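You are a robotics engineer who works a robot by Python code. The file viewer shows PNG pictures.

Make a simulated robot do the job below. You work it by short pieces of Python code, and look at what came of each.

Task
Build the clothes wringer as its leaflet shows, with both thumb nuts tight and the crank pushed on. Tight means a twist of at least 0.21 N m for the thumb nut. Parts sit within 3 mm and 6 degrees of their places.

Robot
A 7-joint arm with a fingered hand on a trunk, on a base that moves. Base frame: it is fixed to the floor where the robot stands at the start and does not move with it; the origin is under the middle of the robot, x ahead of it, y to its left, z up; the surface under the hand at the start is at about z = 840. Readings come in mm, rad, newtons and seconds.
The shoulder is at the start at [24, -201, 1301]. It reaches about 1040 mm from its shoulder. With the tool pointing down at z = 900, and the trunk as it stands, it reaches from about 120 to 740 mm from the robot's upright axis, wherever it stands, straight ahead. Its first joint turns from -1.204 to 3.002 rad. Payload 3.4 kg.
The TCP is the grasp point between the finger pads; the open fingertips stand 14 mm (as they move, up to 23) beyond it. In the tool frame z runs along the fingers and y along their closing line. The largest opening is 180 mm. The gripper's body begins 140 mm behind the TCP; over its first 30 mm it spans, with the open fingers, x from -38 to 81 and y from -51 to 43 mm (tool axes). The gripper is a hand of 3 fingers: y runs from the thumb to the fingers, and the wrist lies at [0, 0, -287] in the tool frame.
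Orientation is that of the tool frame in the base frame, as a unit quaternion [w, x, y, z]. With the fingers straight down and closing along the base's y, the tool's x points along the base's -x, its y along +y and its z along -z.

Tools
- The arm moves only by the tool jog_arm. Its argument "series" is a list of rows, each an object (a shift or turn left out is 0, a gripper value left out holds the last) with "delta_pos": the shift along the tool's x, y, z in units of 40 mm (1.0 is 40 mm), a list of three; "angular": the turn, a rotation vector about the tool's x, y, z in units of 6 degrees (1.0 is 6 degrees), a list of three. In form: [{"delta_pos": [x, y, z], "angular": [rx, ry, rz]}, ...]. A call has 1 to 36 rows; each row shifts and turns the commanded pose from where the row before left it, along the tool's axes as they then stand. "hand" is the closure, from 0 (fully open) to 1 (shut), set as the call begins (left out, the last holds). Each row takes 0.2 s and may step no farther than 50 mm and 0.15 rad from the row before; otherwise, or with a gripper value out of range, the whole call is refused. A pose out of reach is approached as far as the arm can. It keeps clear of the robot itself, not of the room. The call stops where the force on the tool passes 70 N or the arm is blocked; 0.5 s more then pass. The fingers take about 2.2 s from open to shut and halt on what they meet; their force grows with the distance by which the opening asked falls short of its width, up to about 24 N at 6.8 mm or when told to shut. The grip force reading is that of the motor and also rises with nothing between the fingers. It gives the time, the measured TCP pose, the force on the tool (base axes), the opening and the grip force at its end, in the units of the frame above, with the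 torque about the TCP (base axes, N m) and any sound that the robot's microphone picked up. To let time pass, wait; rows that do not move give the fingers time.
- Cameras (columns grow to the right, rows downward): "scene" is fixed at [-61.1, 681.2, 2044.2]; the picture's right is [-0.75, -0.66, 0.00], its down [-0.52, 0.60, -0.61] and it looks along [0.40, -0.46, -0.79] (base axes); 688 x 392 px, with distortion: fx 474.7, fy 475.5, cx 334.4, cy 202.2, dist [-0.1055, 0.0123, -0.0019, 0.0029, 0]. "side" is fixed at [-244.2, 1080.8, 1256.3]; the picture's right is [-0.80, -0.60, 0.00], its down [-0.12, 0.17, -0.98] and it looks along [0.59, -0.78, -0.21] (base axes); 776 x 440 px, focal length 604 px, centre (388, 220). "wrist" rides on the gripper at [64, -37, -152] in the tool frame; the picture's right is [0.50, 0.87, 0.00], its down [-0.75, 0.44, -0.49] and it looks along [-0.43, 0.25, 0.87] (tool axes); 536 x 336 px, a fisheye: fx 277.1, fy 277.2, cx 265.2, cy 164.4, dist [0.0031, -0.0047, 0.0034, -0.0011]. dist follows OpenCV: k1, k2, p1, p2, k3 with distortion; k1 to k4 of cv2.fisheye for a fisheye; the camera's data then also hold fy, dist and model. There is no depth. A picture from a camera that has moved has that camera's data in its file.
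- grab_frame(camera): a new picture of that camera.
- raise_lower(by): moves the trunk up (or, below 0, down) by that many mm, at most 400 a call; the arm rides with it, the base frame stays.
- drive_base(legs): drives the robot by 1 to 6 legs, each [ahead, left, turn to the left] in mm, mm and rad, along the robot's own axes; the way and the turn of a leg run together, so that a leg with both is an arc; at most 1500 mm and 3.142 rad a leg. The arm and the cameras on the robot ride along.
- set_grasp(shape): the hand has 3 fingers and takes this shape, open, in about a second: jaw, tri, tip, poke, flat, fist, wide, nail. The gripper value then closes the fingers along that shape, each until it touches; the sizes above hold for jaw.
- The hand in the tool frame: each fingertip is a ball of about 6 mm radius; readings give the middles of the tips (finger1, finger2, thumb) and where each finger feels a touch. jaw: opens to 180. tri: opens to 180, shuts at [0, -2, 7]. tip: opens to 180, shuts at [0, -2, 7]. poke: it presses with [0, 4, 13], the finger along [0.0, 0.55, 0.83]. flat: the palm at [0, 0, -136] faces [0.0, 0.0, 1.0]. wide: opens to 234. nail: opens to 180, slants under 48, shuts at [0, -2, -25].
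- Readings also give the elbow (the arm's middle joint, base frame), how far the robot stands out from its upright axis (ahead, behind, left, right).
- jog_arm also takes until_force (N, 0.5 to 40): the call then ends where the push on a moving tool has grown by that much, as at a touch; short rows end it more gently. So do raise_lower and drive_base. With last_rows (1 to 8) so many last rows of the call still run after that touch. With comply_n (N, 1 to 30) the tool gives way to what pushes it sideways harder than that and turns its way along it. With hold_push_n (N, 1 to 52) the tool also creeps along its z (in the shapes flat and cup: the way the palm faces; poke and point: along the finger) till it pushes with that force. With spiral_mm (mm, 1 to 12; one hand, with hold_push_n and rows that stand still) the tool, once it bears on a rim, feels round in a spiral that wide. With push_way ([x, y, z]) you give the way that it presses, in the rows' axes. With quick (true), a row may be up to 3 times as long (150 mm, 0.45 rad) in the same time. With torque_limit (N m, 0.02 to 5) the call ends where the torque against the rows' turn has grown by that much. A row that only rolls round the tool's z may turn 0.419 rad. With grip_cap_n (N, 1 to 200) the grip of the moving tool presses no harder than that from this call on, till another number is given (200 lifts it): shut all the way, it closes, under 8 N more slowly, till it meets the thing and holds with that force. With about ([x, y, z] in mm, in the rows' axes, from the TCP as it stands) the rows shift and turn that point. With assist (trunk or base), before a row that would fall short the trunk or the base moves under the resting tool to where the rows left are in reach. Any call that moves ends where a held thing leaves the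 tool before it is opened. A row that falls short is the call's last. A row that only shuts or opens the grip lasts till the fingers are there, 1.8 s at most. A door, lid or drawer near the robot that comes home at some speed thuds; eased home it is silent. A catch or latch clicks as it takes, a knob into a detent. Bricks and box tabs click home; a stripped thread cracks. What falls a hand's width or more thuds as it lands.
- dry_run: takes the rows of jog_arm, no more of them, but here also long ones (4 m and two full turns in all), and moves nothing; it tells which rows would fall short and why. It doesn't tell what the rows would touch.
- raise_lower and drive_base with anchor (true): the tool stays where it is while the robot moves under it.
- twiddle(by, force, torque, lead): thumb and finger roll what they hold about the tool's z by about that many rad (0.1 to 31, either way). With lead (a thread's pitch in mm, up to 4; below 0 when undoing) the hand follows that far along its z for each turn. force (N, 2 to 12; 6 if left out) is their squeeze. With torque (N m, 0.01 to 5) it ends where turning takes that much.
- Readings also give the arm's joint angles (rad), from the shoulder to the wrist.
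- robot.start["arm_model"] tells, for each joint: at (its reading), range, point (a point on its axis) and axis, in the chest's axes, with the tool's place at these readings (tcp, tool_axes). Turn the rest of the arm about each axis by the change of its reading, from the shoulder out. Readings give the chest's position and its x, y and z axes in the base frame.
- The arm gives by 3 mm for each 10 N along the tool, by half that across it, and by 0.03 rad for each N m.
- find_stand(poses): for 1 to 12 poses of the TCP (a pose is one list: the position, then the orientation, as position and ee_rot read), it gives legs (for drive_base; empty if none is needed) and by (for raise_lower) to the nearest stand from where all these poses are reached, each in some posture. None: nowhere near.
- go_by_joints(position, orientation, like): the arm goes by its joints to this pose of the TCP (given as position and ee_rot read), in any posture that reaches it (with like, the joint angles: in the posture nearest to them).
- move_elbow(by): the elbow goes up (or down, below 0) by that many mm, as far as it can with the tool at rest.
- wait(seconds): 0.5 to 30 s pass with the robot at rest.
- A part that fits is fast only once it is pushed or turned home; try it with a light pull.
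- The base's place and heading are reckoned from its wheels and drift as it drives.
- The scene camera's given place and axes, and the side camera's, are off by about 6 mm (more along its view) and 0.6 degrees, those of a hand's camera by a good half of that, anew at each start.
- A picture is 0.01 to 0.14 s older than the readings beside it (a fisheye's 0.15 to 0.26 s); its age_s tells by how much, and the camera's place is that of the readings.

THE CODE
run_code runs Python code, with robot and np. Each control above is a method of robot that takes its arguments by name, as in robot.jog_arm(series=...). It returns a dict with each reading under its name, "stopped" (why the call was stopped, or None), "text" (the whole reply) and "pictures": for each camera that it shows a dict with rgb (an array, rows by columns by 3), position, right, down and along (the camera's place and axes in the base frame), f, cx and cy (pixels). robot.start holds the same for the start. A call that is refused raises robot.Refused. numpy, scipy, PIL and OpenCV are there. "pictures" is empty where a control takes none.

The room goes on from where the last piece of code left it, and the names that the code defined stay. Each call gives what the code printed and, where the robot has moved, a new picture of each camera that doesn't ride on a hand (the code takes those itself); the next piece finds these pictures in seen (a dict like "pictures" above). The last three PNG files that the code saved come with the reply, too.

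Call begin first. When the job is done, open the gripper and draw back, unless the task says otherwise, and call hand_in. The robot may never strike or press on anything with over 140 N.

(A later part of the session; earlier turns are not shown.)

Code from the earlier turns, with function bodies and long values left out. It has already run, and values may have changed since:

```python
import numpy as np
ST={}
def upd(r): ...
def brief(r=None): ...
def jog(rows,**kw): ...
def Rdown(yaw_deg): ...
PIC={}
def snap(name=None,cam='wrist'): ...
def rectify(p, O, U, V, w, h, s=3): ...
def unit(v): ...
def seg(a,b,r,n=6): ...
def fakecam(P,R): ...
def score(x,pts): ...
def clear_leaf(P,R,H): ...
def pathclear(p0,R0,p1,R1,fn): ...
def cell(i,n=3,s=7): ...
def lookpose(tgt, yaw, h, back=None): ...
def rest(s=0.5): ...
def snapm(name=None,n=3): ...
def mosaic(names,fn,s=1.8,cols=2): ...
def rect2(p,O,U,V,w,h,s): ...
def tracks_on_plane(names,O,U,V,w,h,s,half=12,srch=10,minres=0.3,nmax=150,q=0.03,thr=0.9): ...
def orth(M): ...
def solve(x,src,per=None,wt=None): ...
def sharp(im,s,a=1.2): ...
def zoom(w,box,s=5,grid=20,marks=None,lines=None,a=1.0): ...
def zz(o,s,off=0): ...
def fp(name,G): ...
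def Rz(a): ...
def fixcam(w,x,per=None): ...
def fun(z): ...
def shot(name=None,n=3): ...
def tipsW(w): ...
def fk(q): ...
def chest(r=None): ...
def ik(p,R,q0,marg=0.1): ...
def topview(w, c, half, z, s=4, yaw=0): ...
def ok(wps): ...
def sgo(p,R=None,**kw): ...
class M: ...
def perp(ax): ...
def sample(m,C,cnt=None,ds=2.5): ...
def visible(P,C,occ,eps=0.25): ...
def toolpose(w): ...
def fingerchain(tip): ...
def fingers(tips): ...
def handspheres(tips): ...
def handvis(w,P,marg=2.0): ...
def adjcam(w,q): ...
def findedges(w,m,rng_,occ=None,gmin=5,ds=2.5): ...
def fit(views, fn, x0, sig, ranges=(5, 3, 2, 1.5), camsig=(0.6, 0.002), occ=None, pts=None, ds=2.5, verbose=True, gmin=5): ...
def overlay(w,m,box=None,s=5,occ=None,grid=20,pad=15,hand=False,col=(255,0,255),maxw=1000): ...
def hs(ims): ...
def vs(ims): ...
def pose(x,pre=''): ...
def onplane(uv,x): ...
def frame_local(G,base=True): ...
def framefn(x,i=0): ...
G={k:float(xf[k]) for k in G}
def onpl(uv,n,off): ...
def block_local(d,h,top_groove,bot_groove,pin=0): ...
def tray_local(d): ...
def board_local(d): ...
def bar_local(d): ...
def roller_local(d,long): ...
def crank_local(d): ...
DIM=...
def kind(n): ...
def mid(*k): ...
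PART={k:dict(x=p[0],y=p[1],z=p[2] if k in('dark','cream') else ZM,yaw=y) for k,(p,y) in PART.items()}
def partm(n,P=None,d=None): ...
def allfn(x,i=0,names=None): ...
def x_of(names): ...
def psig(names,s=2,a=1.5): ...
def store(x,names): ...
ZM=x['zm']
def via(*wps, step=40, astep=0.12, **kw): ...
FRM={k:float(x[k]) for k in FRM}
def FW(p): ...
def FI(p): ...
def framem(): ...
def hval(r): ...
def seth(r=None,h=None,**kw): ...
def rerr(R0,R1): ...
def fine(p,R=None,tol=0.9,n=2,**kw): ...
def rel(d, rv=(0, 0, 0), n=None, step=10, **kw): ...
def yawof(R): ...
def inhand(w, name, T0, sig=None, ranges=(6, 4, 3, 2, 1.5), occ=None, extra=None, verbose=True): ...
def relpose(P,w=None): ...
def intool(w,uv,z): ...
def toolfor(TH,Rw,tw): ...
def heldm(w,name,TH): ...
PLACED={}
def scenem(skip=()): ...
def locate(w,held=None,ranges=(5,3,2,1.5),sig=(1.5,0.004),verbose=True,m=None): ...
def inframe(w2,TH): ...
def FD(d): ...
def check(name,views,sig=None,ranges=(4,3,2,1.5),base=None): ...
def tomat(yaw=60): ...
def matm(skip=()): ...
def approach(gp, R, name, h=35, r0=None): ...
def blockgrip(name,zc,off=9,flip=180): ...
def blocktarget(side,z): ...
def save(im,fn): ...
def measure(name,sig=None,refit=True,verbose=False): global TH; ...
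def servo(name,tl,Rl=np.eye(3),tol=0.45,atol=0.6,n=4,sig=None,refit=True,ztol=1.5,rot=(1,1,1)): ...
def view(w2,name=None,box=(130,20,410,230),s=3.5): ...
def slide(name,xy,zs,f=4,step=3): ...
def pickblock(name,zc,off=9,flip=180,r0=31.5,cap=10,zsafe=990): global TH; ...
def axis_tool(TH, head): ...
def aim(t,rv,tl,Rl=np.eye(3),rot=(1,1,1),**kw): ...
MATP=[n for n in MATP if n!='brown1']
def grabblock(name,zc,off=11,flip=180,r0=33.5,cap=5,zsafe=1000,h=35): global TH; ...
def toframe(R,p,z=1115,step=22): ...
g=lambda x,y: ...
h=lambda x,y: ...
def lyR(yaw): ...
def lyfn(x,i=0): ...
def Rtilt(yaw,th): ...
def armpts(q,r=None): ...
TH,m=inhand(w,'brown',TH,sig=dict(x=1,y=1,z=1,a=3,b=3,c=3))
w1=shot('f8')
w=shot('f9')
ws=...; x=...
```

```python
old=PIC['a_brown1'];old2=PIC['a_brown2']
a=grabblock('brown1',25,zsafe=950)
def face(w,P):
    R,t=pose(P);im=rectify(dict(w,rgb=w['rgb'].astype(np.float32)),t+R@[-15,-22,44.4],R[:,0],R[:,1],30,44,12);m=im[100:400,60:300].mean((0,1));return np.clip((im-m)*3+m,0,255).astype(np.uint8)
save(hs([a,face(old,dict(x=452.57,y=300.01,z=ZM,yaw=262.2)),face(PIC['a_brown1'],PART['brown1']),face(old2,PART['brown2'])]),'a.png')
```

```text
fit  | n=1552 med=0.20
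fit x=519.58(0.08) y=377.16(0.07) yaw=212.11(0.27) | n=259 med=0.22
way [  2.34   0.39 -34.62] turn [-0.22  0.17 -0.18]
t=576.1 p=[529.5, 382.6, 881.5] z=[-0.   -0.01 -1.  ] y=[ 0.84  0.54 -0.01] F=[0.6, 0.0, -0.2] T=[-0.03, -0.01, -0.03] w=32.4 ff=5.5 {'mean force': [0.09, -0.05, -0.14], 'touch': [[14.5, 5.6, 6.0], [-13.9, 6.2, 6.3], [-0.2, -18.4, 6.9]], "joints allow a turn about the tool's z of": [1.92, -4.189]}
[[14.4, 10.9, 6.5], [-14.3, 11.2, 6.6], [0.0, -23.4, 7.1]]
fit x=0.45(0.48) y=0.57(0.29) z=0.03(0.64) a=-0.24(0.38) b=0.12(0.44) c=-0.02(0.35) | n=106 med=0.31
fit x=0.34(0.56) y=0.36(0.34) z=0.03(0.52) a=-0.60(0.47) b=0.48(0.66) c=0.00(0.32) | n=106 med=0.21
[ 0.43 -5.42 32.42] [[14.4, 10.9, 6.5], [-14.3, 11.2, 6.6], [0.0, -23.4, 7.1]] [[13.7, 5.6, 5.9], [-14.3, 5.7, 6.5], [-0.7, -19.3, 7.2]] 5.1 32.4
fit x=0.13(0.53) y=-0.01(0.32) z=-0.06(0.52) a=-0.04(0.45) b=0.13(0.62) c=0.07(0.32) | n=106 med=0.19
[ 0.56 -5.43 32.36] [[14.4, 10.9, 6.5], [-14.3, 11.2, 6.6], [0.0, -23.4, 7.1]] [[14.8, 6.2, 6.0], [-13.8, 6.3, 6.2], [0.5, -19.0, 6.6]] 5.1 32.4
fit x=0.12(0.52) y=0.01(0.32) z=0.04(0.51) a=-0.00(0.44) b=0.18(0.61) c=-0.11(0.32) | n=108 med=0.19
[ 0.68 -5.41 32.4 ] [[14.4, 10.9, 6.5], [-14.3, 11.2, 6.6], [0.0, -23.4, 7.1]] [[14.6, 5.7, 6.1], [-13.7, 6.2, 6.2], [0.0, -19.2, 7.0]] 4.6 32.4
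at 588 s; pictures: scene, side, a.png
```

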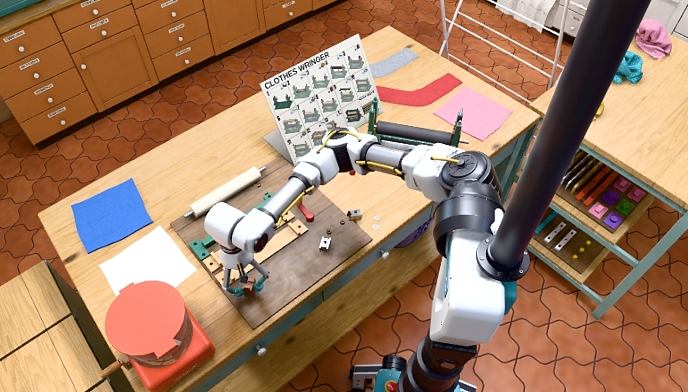

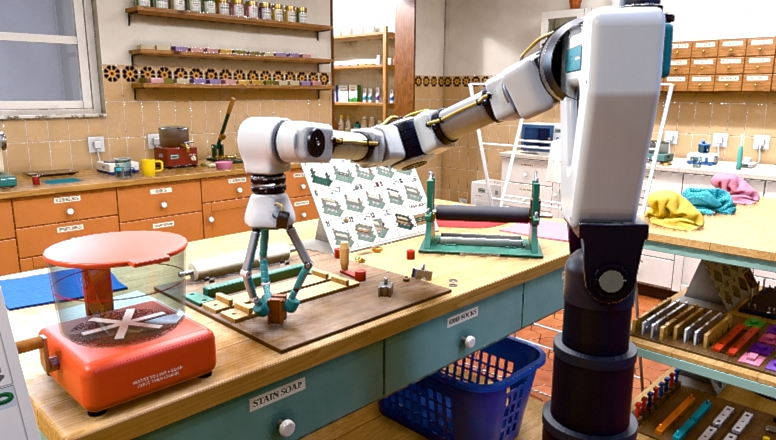

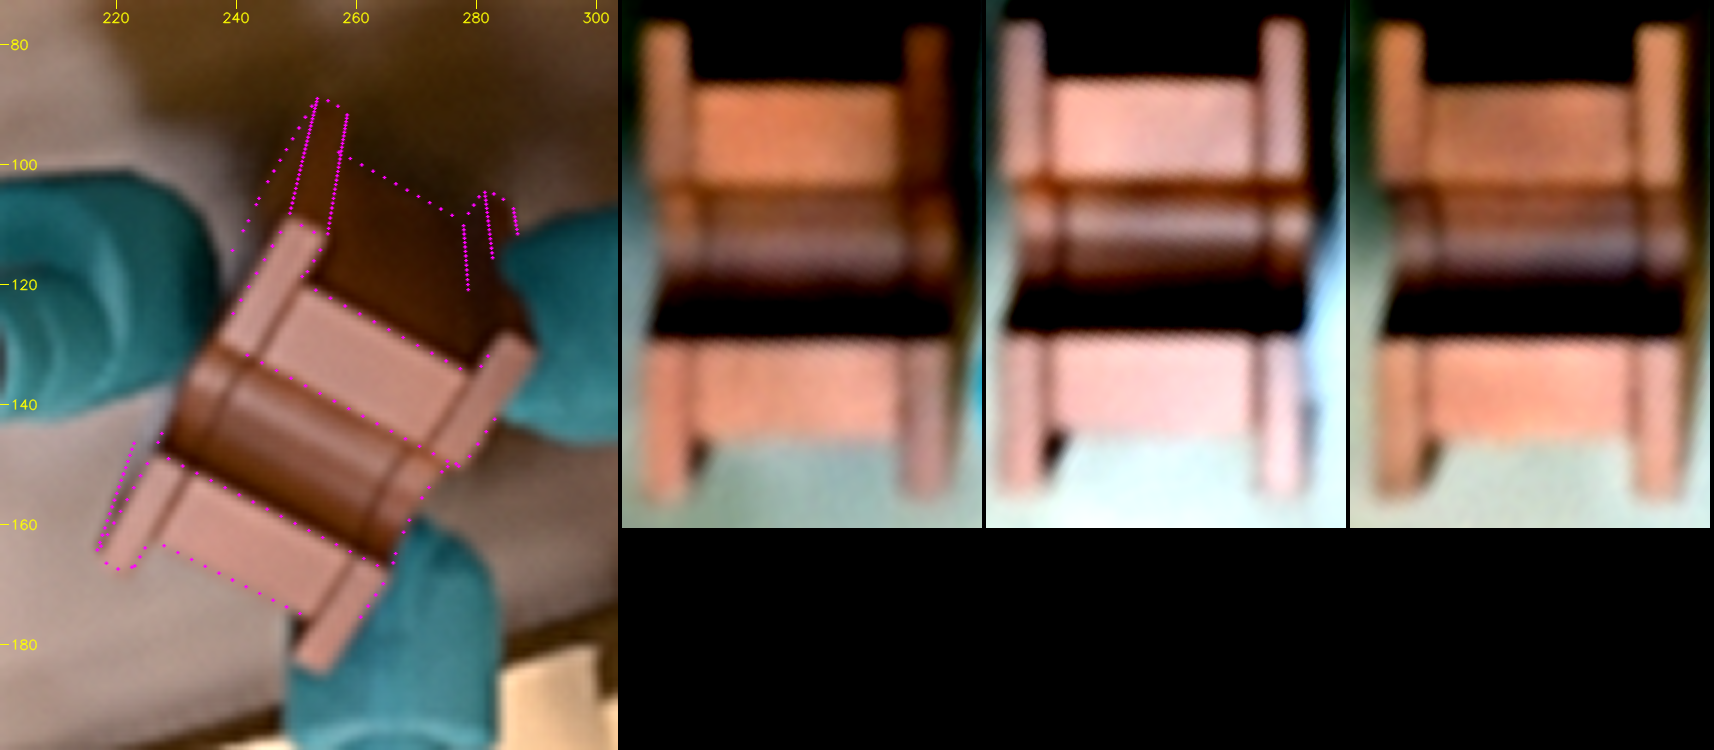

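```python
MATP.remove('brown1')
rel([0,0,70],step=12)
tp,tR=toolfor(TH,Rz(FRM['fyaw']),FW([-138,0,G['zl']+8]));print(tp,yawof(tR))
toframe(tR,tp,z=1122);fine(tp,tR);print(ST['r']['fingertips'])
w2=servo('brown',[-138,0,G['zt']+4],tol=0.55,atol=0.8)
save(view(w2,'brown',(160,30,360,210),4),'a.png')
```

```text
[ 637.33 -283.61 1092.22] 27.354036536168838
[[12.9, 10.0, 5.7], [-12.6, 10.2, 6.1], [0.4, -24.6, 7.9]]
  at [-137.81   -0.76 1060.73] turn left [-0.28 -1.67  0.04] TH [ 0.02 -5.27 32.44] F [0.0, 0.13, -0.26]
  at [-137.04    0.75 1031.97] turn left [-0.55  1.01 -0.11] TH [-0.4  -5.32 32.54] F [0.15, -0.09, -0.35]
  at [-138.46    0.06 1031.84] turn left [-0.44  0.27 -0.96] TH [-0.39 -5.5  32.67] F [0.18, 0.11, -0.43]
  at [-139.06    0.31 1030.58] turn left [-0.14  0.02  0.11] TH [-0.59 -5.48 32.72] F [0.12, -0.26, -0.1]
  at [-137.58    0.06 1032.24] turn left [ 0.87 -0.82  0.86] TH [-0.32 -5.08 32.72] F [0.33, -0.08, -0.18]
at 608 s; pictures: scene, side, a.png
```

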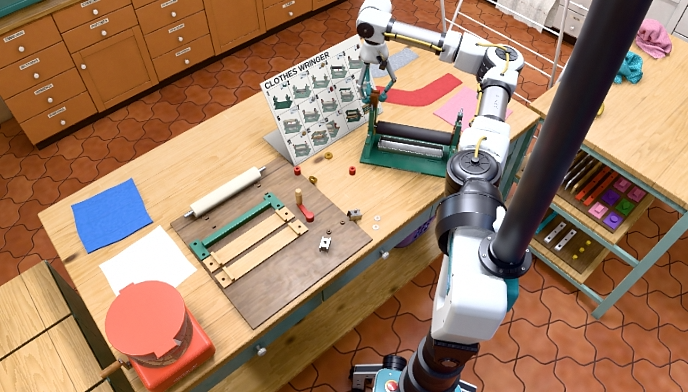

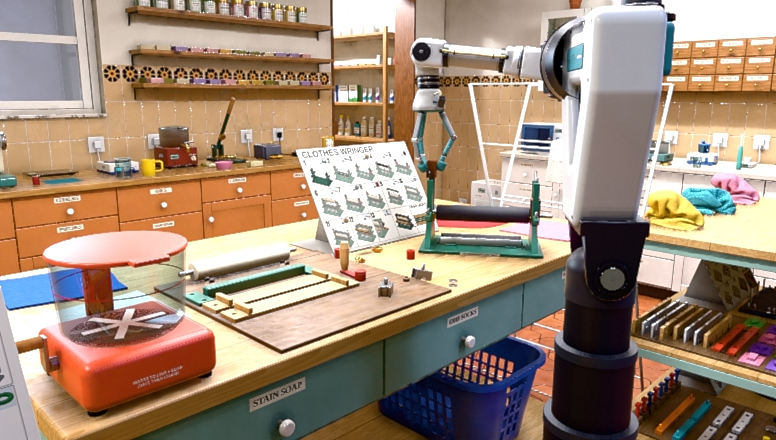

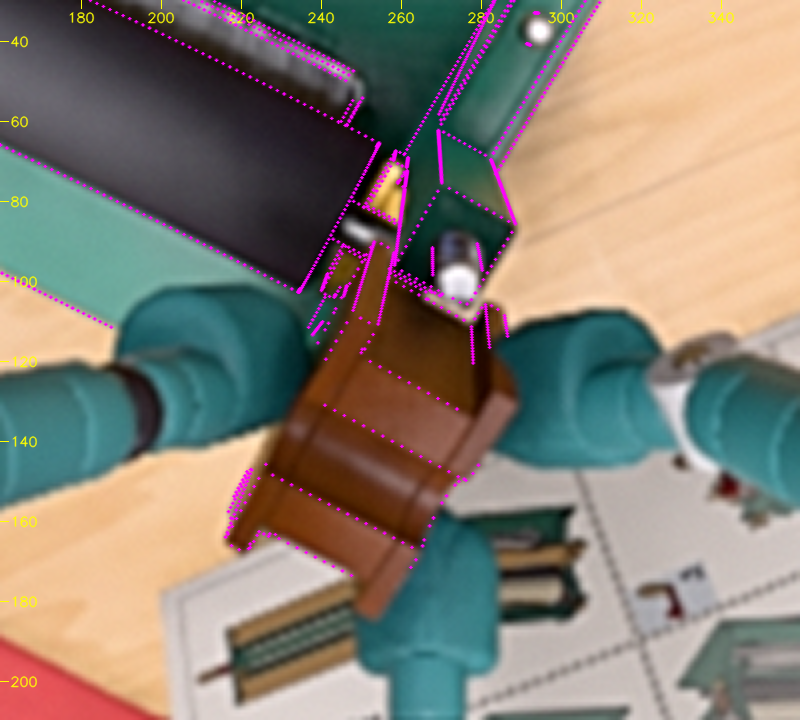

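```python
w3=slide('brown',(-138,0),[1014,990,965,948,936],step=2,f=2.5);brief()
save(view(w3,'brown',(130,20,410,260),3),'a.png')
```

```text
z 1014 -> [-138.32   -0.25 1014.47] [-0.26  0.43 -1.3 ] F [0.54, -1.61, -0.04] 
  z 990 -> [-138.25   -0.14  989.89] [-0.51  0.75 -0.6 ] F [1.64, -0.73, 0.08] 
  z 965 -> [-137.82   -0.18  964.8 ] [-0.5   0.07  0.02] F [2.91, 0.55, 1.14] 
  z 948 -> [-138.19   -0.09  946.7 ] [-0.35  0.44 -0.1 ] F [2.02, -1.12, 0.7] 
  z 936 -> [-138.09   -0.05  938.93] [-0.38  0.33  0.16] F [2.24, -0.66, 0.18] STOP
t=623.6 p=[636.7, -282.4, 972.6] z=[-0.03  0.   -1.  ] y=[ 0.89  0.45 -0.03] F=[2.0, -0.1, -0.6] T=[0.01, 0.01, 0.04] w=29.9 ff=4.9 {'mean force': [2.24, -0.66, 0.18], 'touch': [[12.3, 5.9, 6.4], [-13.3, 5.9, 6.8], [0.1, -19.2, 7.6]]}
at 624 s; pictures: scene, side, a.png
```

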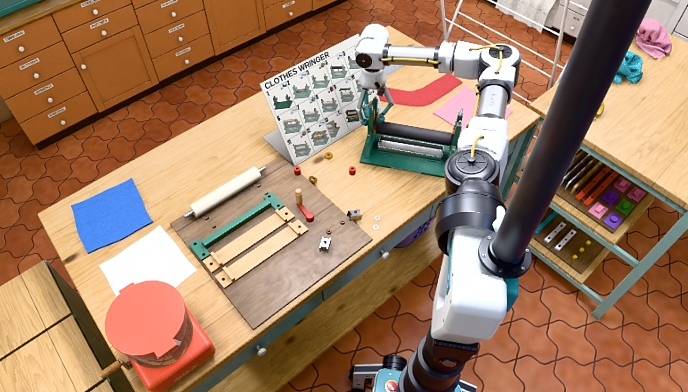

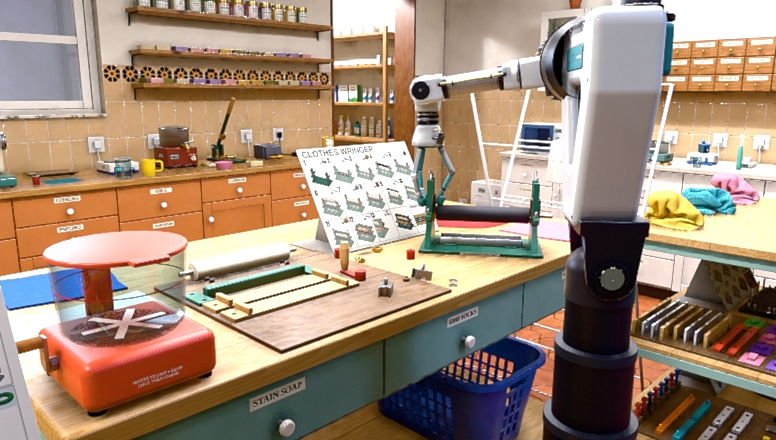

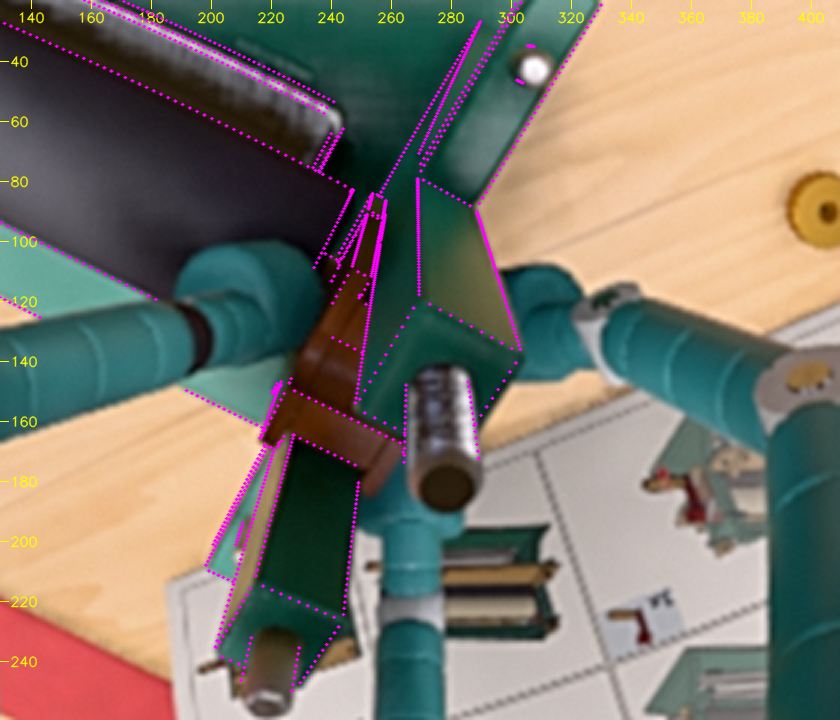

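```python
rel([0,0,1]);seth(33);rel([0,0,40],step=10);w=shot('c1');rel([0,0,85],step=20);seth(h=0)
sgo(FW([-50,0,1095]),Rdown(87));w1=shot('c2')
PLACED['brown1']=(np.eye(3),np.array([-138,0,937.]))
x,ws,m,o=check('brown1',[w,w1],sig=dict(x=2,y=1,z=3,a=1,b=1,c=2))
a=hs([overlay(ws[0],m+o,box=(200,60,330,190),s=4),overlay(ws[1],m+o,box=(200,110,330,240),s=4)])
tomat(-7.7)
P=PART['cream'];R=Rdown(P['yaw']+90);gp=np.array([P['x'],P['y'],P['z']+0])+R[:,1]*9.5
via(([gp[0]-60,gp[1],1000],R));seth(41)
d,e,w2=approach(gp,R,'cream',h=55)
save(hs([a,overlay(w2,matm(),box=(130,0,400,280),s=2.5)]),'a.png')
```

```text
fit x=-137.59(0.21) y=-0.03(0.35) z=936.94(0.42) a=-0.09(0.48) b=0.20(0.33) c=-0.21(0.32) | n=270 med=0.29
fit  | n=916 med=0.23
fit x=839.29(0.05) y=197.51(0.19) yaw=262.22(0.04) | n=310 med=0.13
way [ -1.51  -1.13 -55.25] turn [ 0.03 -0.28 -0.2 ]
at 649 s; pictures: scene, side, a.png
```

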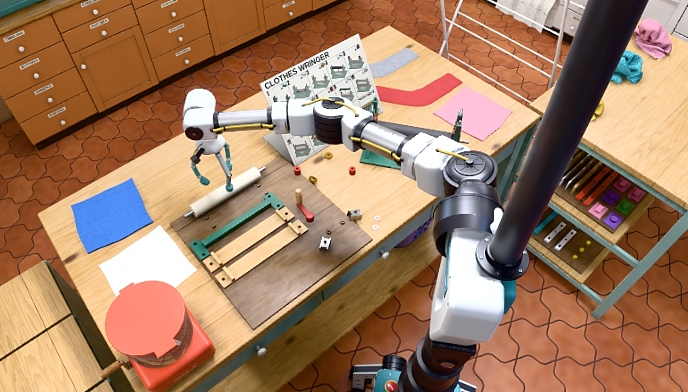

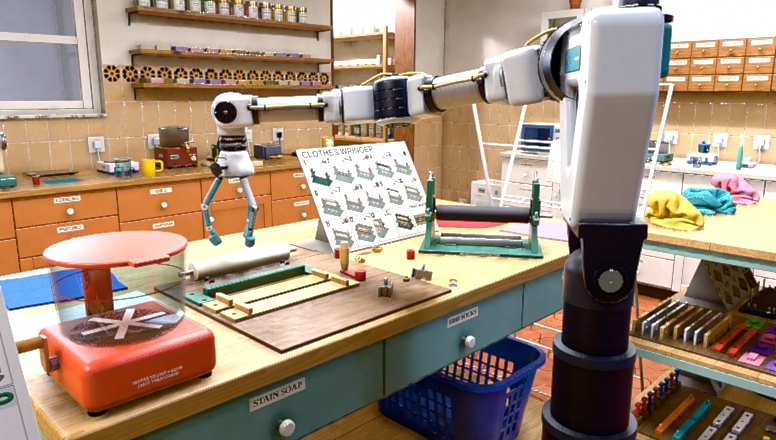

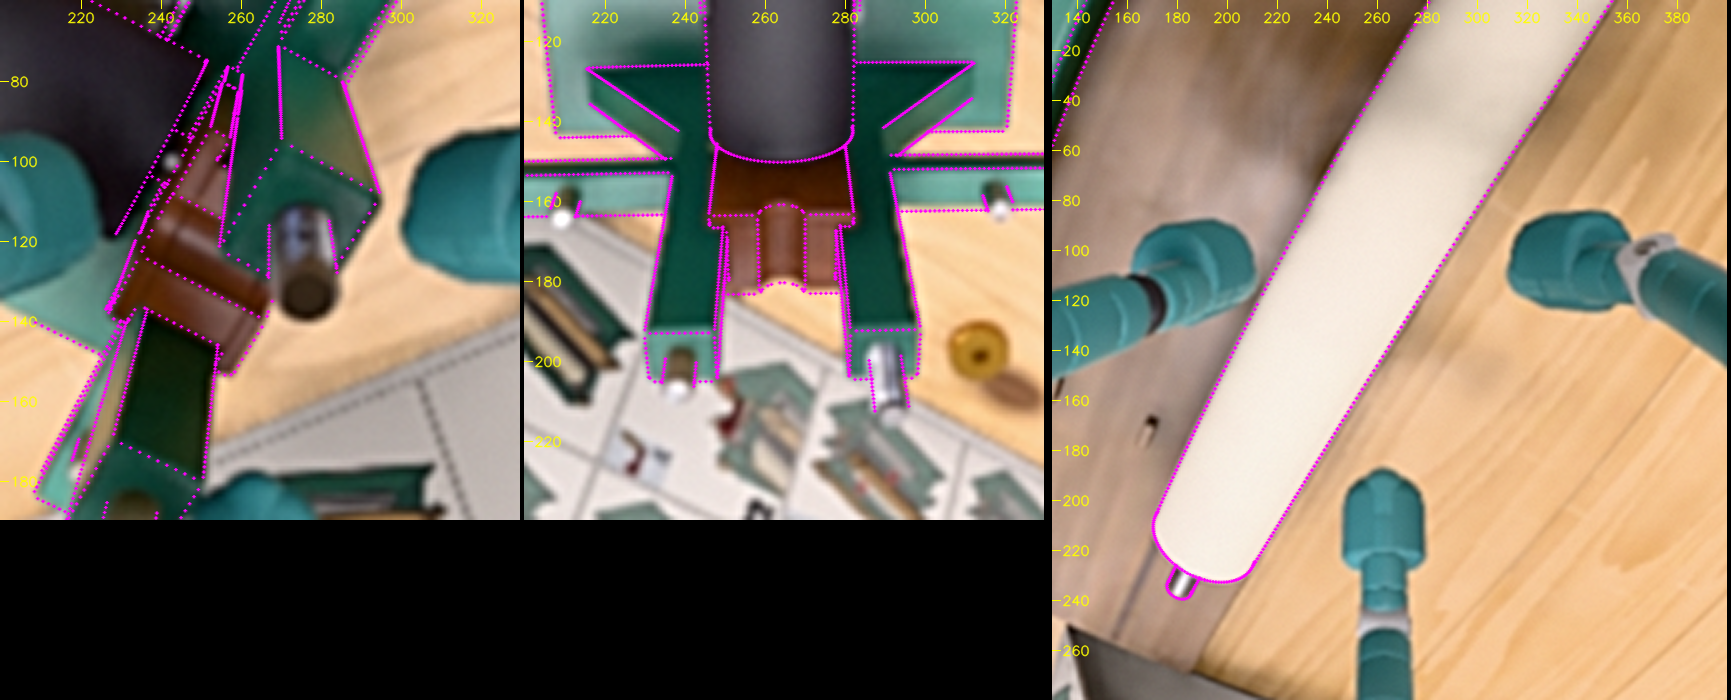

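```python
rel(d*[1,1,0]+[0,0,-25],e,step=10)
r=rel([0,0,d[2]+25],step=3,until_force=3);brief()
r=jog([{}]*12,hand=hval(20),grip_cap_n=13);brief();print(r['fingertips'])
w=shot('g');m=matm(('cream',));_,(wg,)=fit([w],lambda x,i:m+partm('cream'),{},{},camsig=(1.5,0.003),ds=2)
T0=relpose(PART['cream'],wg);print(T0[1])
rel([0,0,10],step=5);rest(2);brief();print(ST['r']['fingertips']);w1=shot('g2')
RS=dict(x=0.3,y=1,z=1,b=2.5,c=1.5)
TH,m=inhand(w1,'cream',T0,sig=dict(x=.5,y=2,z=2,b=3,c=3),ranges=(4,3,2,1.5));print(TH[1])
save(overlay(w1,m,box=(130,0,400,320),s=2.5),'a.png')
```

```text
t=652.6 p=[847.6, 196.6, 871.5] z=[ 0.01  0.   -1.  ] y=[ 0.99 -0.13  0.  ] F=[-0.1, 0.6, -0.7] T=[-0.02, 0.03, -0.05] w=70.0 ff=0.0 {"joints allow a turn about the tool's z of": [2.094, -3.84]}
t=656.9 p=[847.8, 196.4, 871.1] z=[ 0.01  0.   -1.  ] y=[ 0.99 -0.13  0.01] F=[-0.3, -1.1, 0.0] T=[-0.01, -0.07, 0.03] w=46.0 ff=12.8 {'mean force': [-0.03, -0.02, -0.57], 'touch': [[16.6, 12.8, 2.6], [-16.4, 11.4, 3.4], [0.4, -29.2, 3.4]], "joints allow a turn about the tool's z of": [2.094, -3.84]}
[[14.9, 16.8, 4.8], [-16.8, 14.9, 5.0], [0.0, -32.1, 6.9]]
fit  | n=530 med=0.46
[-0.91 -8.96  0.  ]
t=660.4 p=[848.3, 196.1, 884.4] z=[ 0.01  0.   -1.  ] y=[ 0.99 -0.13  0.01] F=[0.4, 0.2, -7.1] T=[-0.01, -0.05, 0.02] w=46.3 ff=12.8 {'mean force': [-0.01, 0.01, -6.47], 'touch': [[16.6, 12.2, 3.0], [-16.7, 12.2, 2.4], [-0.4, -30.6, 3.6]]}
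[[14.9, 16.8, 4.8], [-16.8, 14.9, 5.0], [0.0, -32.1, 6.9]]
fit x=-0.08(0.45) y=0.07(0.08) z=-3.54(0.29) b=0.47(0.18) c=0.73(0.06) | n=188 med=0.15
[-0.99 -8.89 -3.54]
at 661 s; pictures: scene, side, a.png
```

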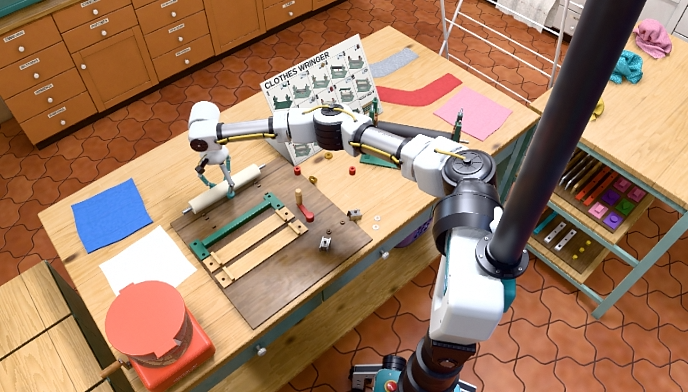

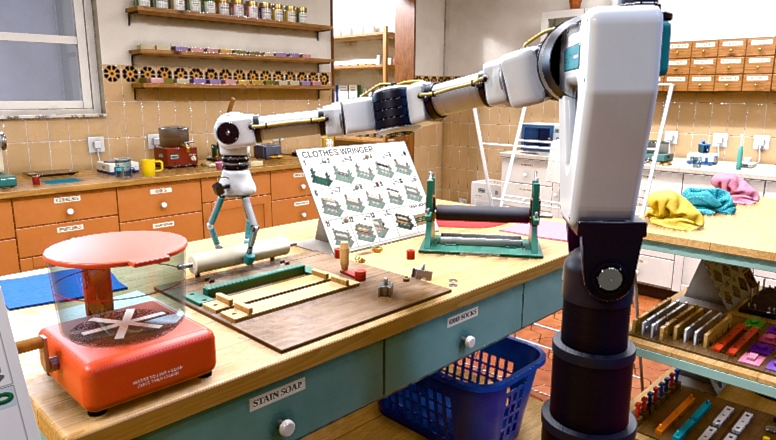

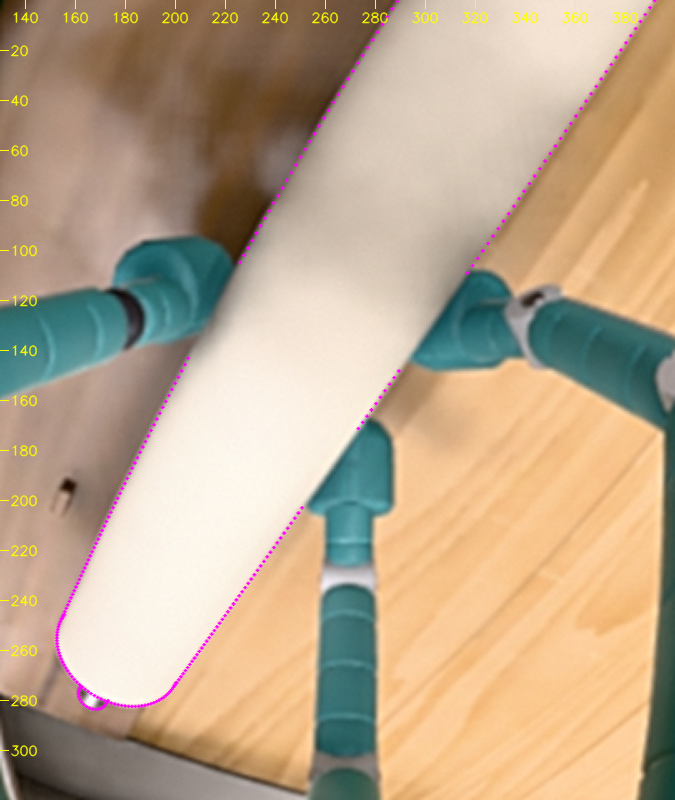

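```python
DIM['rr']=22.05;MATP.remove('cream');PLACED['brown1']=(np.eye(3),np.array([-137.7,0,937.]))
TH,m=inhand(w1,'cream',T0,sig=dict(x=.5,y=2,z=2,b=3,c=3),ranges=(4,3,2,1.5));print(TH[1])
rel([0,0,60],step=10)
tR=axis_tool(TH,FRM['fyaw']);tp=FW([0,0,1085])-tR@TH[1]
via(([740,210,1040],None),([600,150,1110],None),([570,0,1115],Rdown(-35)),([545,-200,1115],tR),([tp[0],tp[1],1115],tR),step=18,astep=0.05)
t,rv,w2=measure('cream',dict(x=.3,y=2,z=1,b=3,c=3));print(t,rv,TH[1],ST['r']['fingertips'])
aim(t,rv,[0,0,1068],rot=(0,1,1),step=15)
t,rv,w2=measure('cream',RS);print(t,rv,TH[1])
r=aim(t,rv,[0,0,1010],rot=(0,1,1),step=4,until_force=3);brief()
t,rv,w2=measure('cream',RS);print(t,rv,TH[1])
save(view(w2,'cream',(80,0,460,336),2.5),'a.png')
```

```text
fit x=-0.43(0.45) y=0.38(0.08) z=-1.68(0.30) b=-0.12(0.18) c=0.87(0.06) | n=189 med=0.20
[-1.34 -8.58 -1.67]
[   3.06   -2.5  1115.53] [-0.35 -0.96 -0.73] [-1.36 -8.98 -3.52] [[11.2, 15.3, 5.1], [-14.5, 13.9, 5.2], [0.0, -32.1, 6.9]]
[  -0.62    0.29 1070.6 ] [ 0.2   0.23 -0.79] [-1.32 -9.12 -3.94]
t=681.2 p=[514.9, -355.6, 1005.3] z=[ 0.01  0.01 -1.  ] y=[ 0.49 -0.87 -0.  ] F=[-0.6, 0.4, -6.2] T=[-0.05, 0.0, 0.03] w=44.2 ff=12.9 {'touch': [[13.2, 12.0, 2.5], [-14.5, 10.8, 2.9], [-0.2, -30.0, 2.7]], "joints allow a turn about the tool's z of": [1.571, -4.189]}
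[  -0.14   -1.08 1006.99] [ 0.21 -0.57  0.64] [-1.26 -8.83 -3.1 ]
at 682 s; pictures: scene, side, a.png
```

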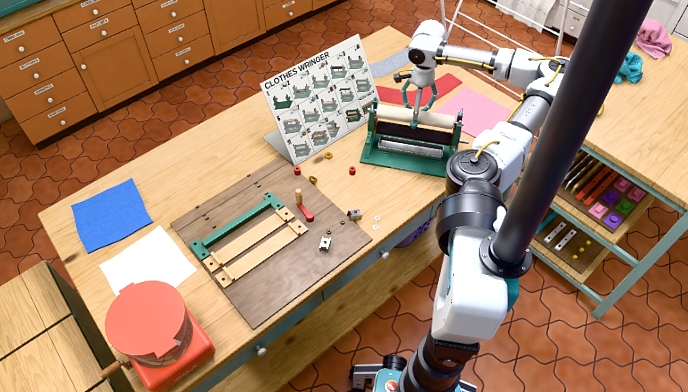

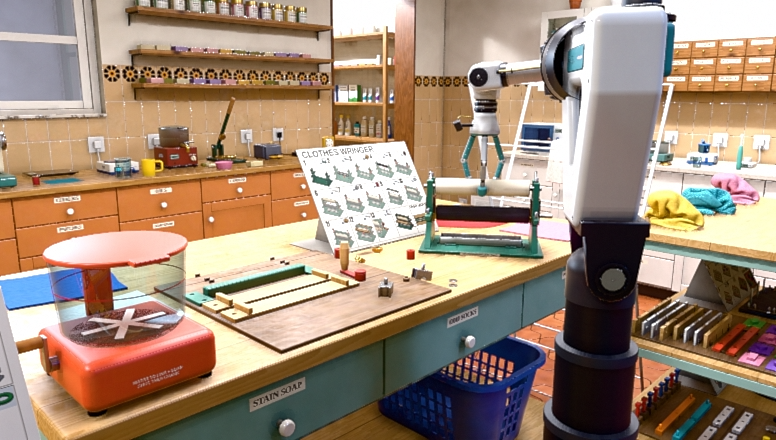

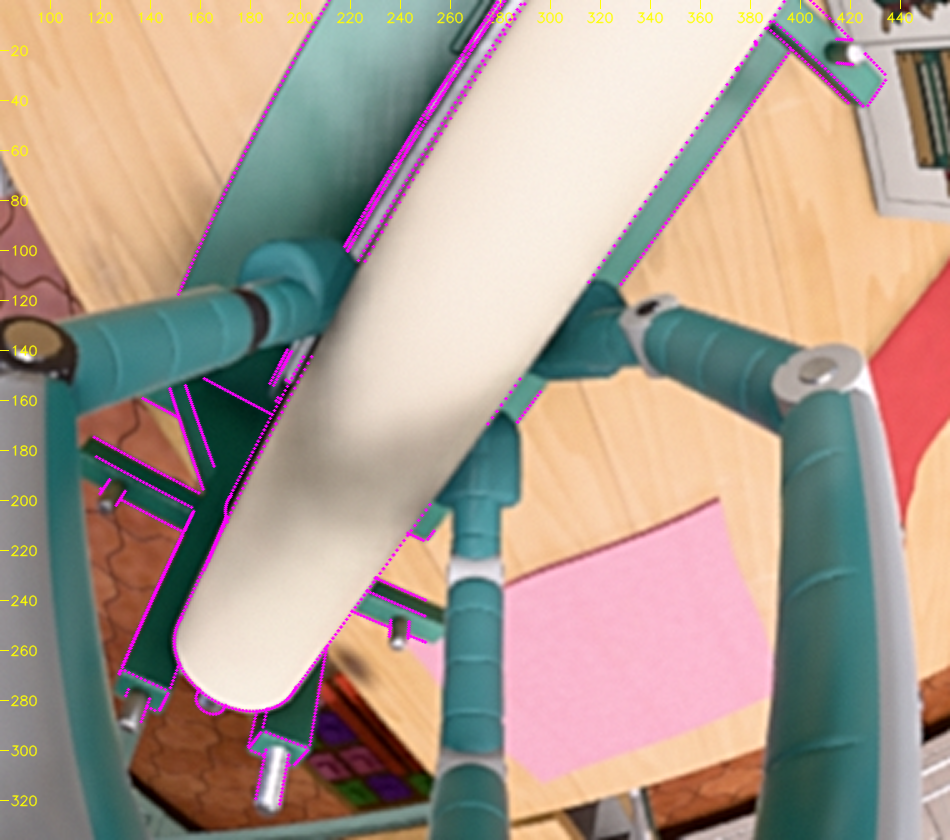

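```python
r=aim(t,rv,[0,0,991],rot=(0,1,1),step=2,until_force=3);brief()
t,rv,w2=measure('cream',RS);print(t,rv,TH[1])
if not r['stopped']:
    r=rel(FD([-t[0]*0.5,-t[1]*0.7,-16]),step=1.5,until_force=5)
    t,rv,w2=measure('cream',RS);print(t,rv,TH[1]);brief()
```

```text
t=684.0 p=[514.0, -355.7, 989.5] z=[ 0.02  0.01 -1.  ] y=[ 0.48 -0.88 -0.  ] F=[-0.3, 0.7, -6.0] T=[-0.08, -0.03, 0.01] w=44.2 ff=13.1 {'touch': [[13.7, 12.0, 2.2], [-14.0, 11.2, 1.6], [0.2, -30.5, 3.1]], "joints allow a turn about the tool's z of": [1.571, -4.189]}
[  1.03  -0.38 992.27] [0.27 0.25 0.34] [-1.21 -9.05 -3.69]
[  0.15  -0.12 980.79] [ 0.11 -0.11  0.15] [-1.17 -8.96 -4.07]
t=687.9 p=[514.5, -357.3, 978.4] z=[ 0.02  0.01 -1.  ] y=[ 0.48 -0.88 -0.  ] F=[-0.3, 0.8, -4.5] T=[-0.05, 0.02, -0.02] w=44.3 ff=12.9 {'mean force': [-0.04, 1.08, -4.0], 'touch': [[13.0, 12.2, 1.8], [-13.7, 11.1, 2.7], [-0.7, -30.0, 3.3]]}
at 688 s; pictures: scene, side
```

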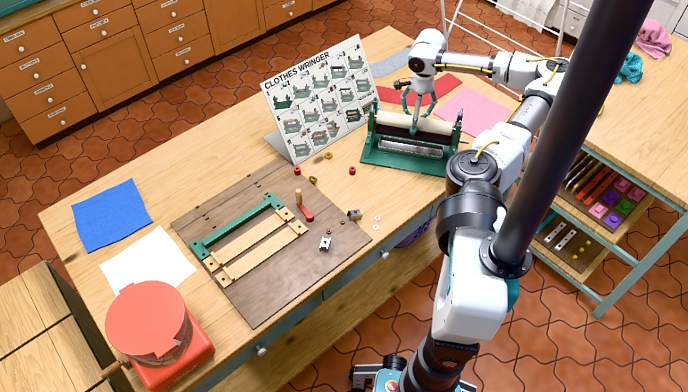

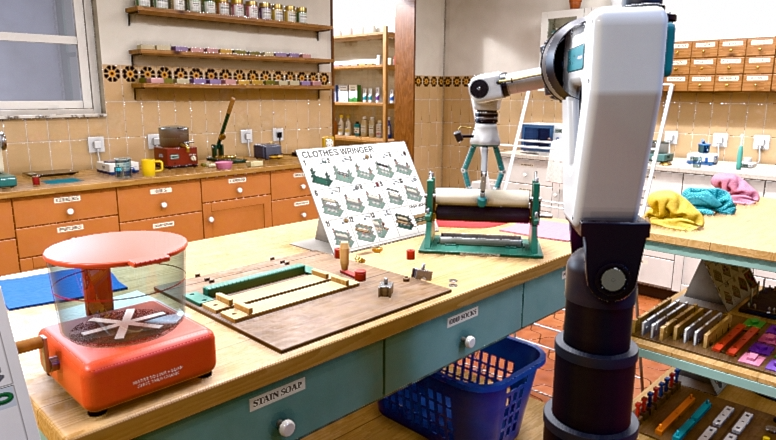

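```python
rel([0,0,-1.2]);seth(46);rel([0,0,50],step=10);seth(h=0)
PLACED['cream']=(np.eye(3),np.array([0,0,981.2]))
sgo(FW([0,0,1085]),Rdown(-63));sgo(FW([0,-30,1085]),Rdown(-3));w=shot('c1')
sgo(FW([0,10,1100]),Rdown(-3));w1=shot('c2')
x,ws,m,o=check('cream',[w,w1],sig=dict(x=3,y=2,z=3,b=1,c=1));PLACED['cream']=(np.eye(3),np.array([x['x'],x['y'],x['z']]))
a=overlay(ws[0],m+o,box=(80,60,450,220),s=4)
via(([600,-150,1100],Rdown(0)),([600,-20,1000],Rdown(-60)))
SV=[]
for nm,tg,yaw,h in [('S1',[450,30,850],-78,960),('S2',[440,20,850],-130,960)]:
    p,R=lookpose(tg,yaw,h)
    try: sgo(p,R);SV.append(shot(nm))
    except Exception as e: print(nm,e)
save(vs([a,hs([zoom(v,(130,30,400,260),3.3) for v in SV])]),'a.png')
```

```text
fit x=-0.99(0.22) y=-0.31(0.07) z=981.95(0.19) b=0.01(0.24) c=0.09(0.08) | n=582 med=0.15
DRY: would fall short: row 2, 3, 4 (row 2: joint 6, 7 at its end (1 is at the shoulder); short by 8.0 mm and 0.105 rad; another posture of the arm reaches the last pose; with assist the robot looks for a place from which the rows are in reach)
S2 unreachable
at 706 s; pictures: scene, side, a.png
```

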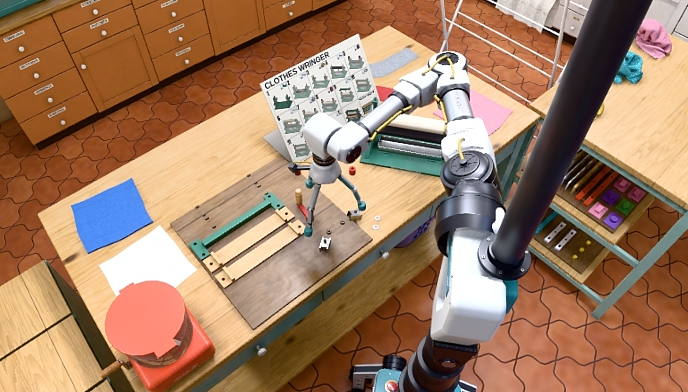

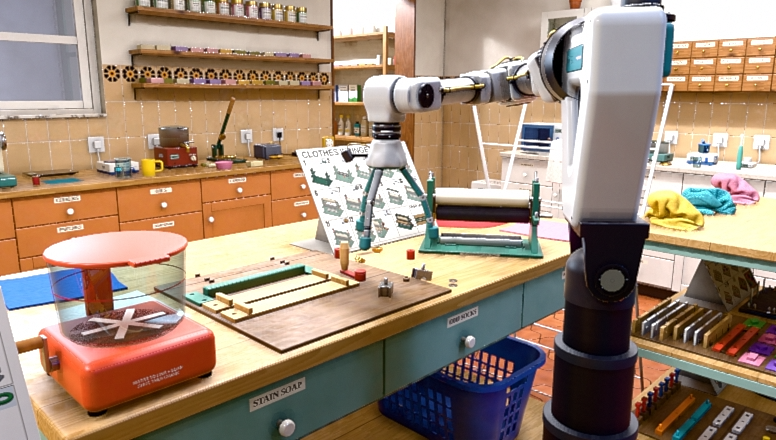

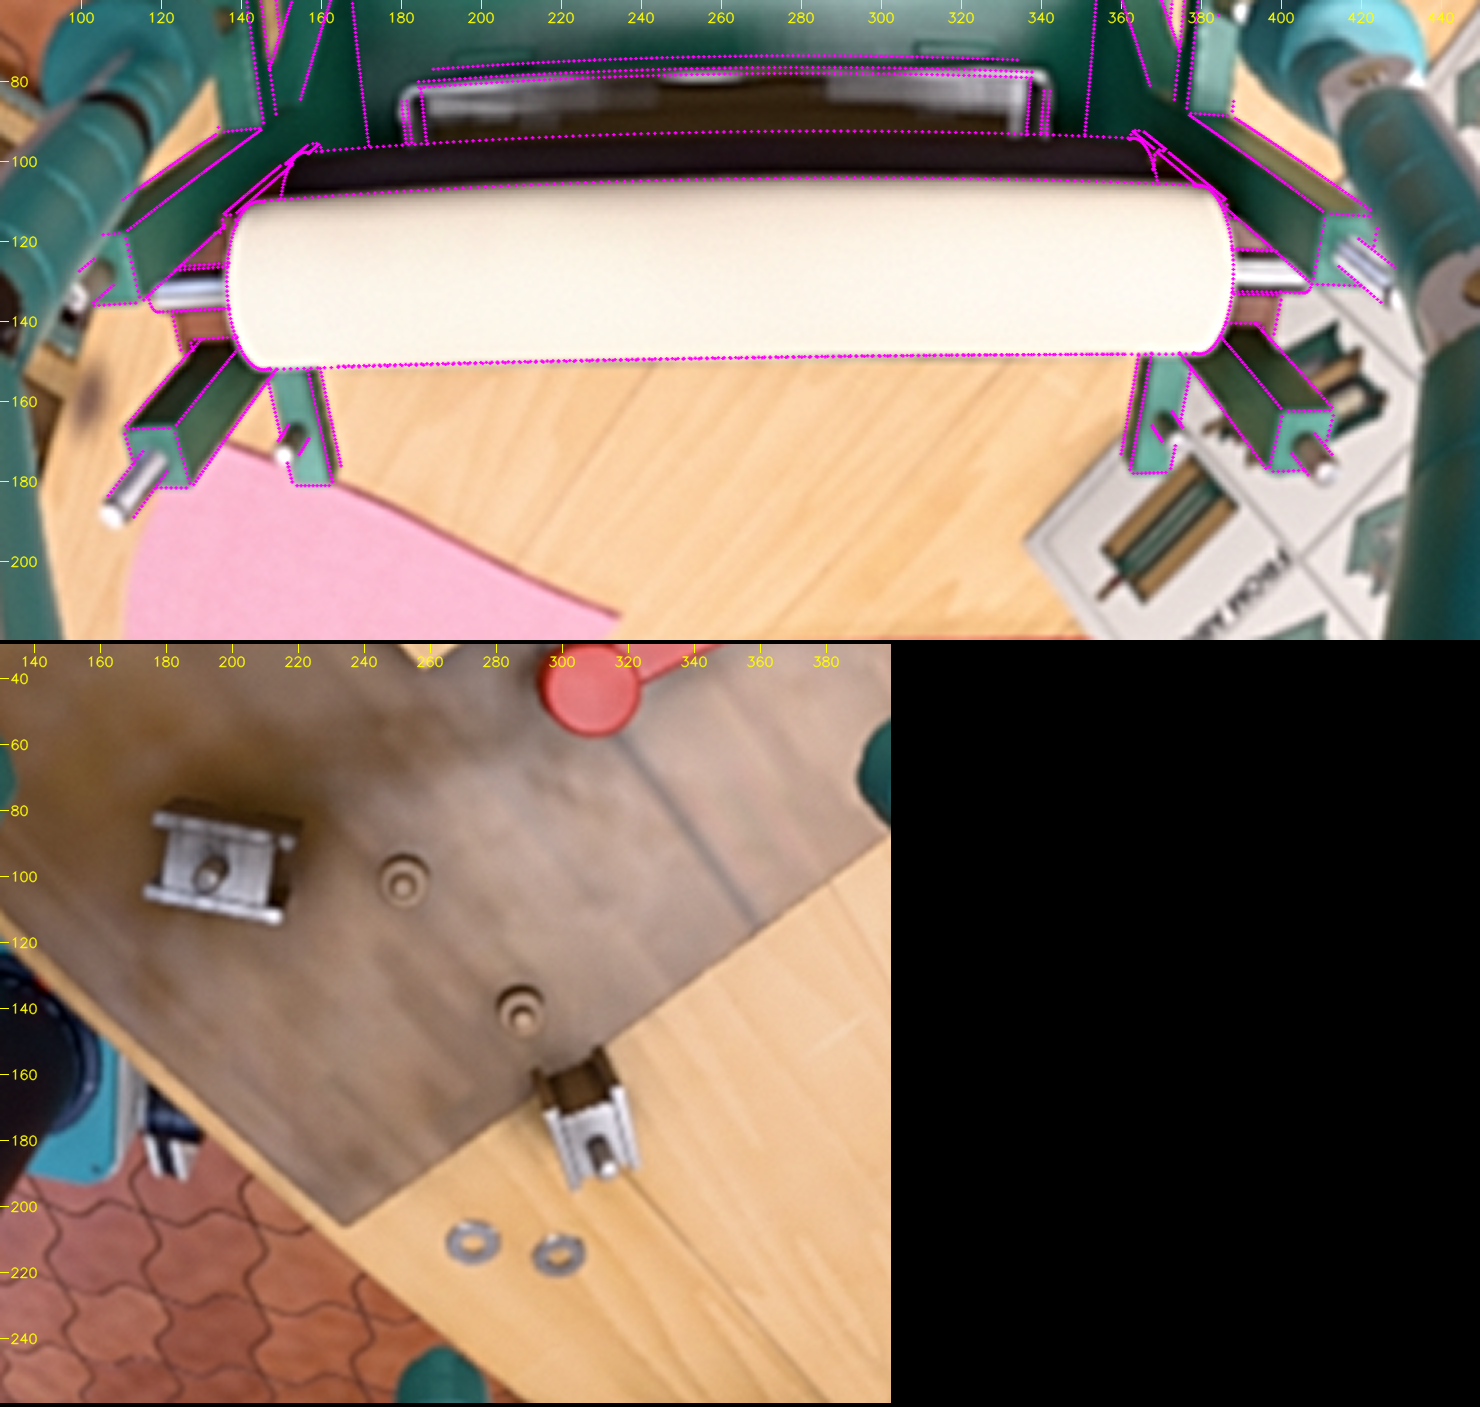

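```python
print(ST['r']['trunk travel left (down, up)'])
r=upd(robot.raise_lower(by=110));brief();print(r['trunk travel left (down, up)'],r['chest position'])
for nm,tg,yaw,h in [('S2',[455,20,850],-20,935),('S3',[455,20,850],40,935),('S4',[455,20,850],160,935),('S5',[455,40,850],210,935)]:
    p,R=lookpose(tg,yaw,h)
    try: sgo(p,R);SV.append(shot(nm));print(nm,p,ST['r']['joint angles'],ST['r']['elbow'])
    except Exception as e: print(nm,e)
save(vs([hs([zoom(v,(160,40,380,250),4) for v in SV[1:3]]),hs([zoom(v,(160,40,380,250),4) for v in SV[3:]] or [np.zeros((4,4,3),np.uint8)])]),'a.png')
```

```text
[-409.0, 133.0]
t=708.5 p=[506.0, 81.1, 1070.3] z=[-0.  0. -1.] y=[ 0.21 -0.98 -0.  ] F=[-0.7, 0.2, 0.9] T=[0.01, -0.01, -0.03] w=180.1 ff=0.0
[-519.0, 23.0] [23.3, 194.4, 1412.6]
S2 [441.73  81.09 937.04] [0.475, 1.389, -1.133, 2.48, 0.941, -1.33, 2.0] [371.8, -258.4, 1333.3]
DRY: would fall short: row 4 (row 4: joint 4, 6 at its end (1 is at the shoulder); short by 17.0 mm and 0.244 rad; another posture of the arm reaches the last pose; with assist the robot looks for a place from which the rows are in reach)
S3 unreachable
S4 [468.27 -41.09 937.04] [0.41, 1.721, -1.194, 2.405, 1.016, -0.976, -1.37] [324.9, -299.0, 1444.5]
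S5 [510.33  10.9  937.04] [0.447, 1.532, -1.052, 2.307, 1.108, -1.164, -2.274] [355.7, -280.6, 1382.3]
at 720 s; pictures: scene, side, a.png
```

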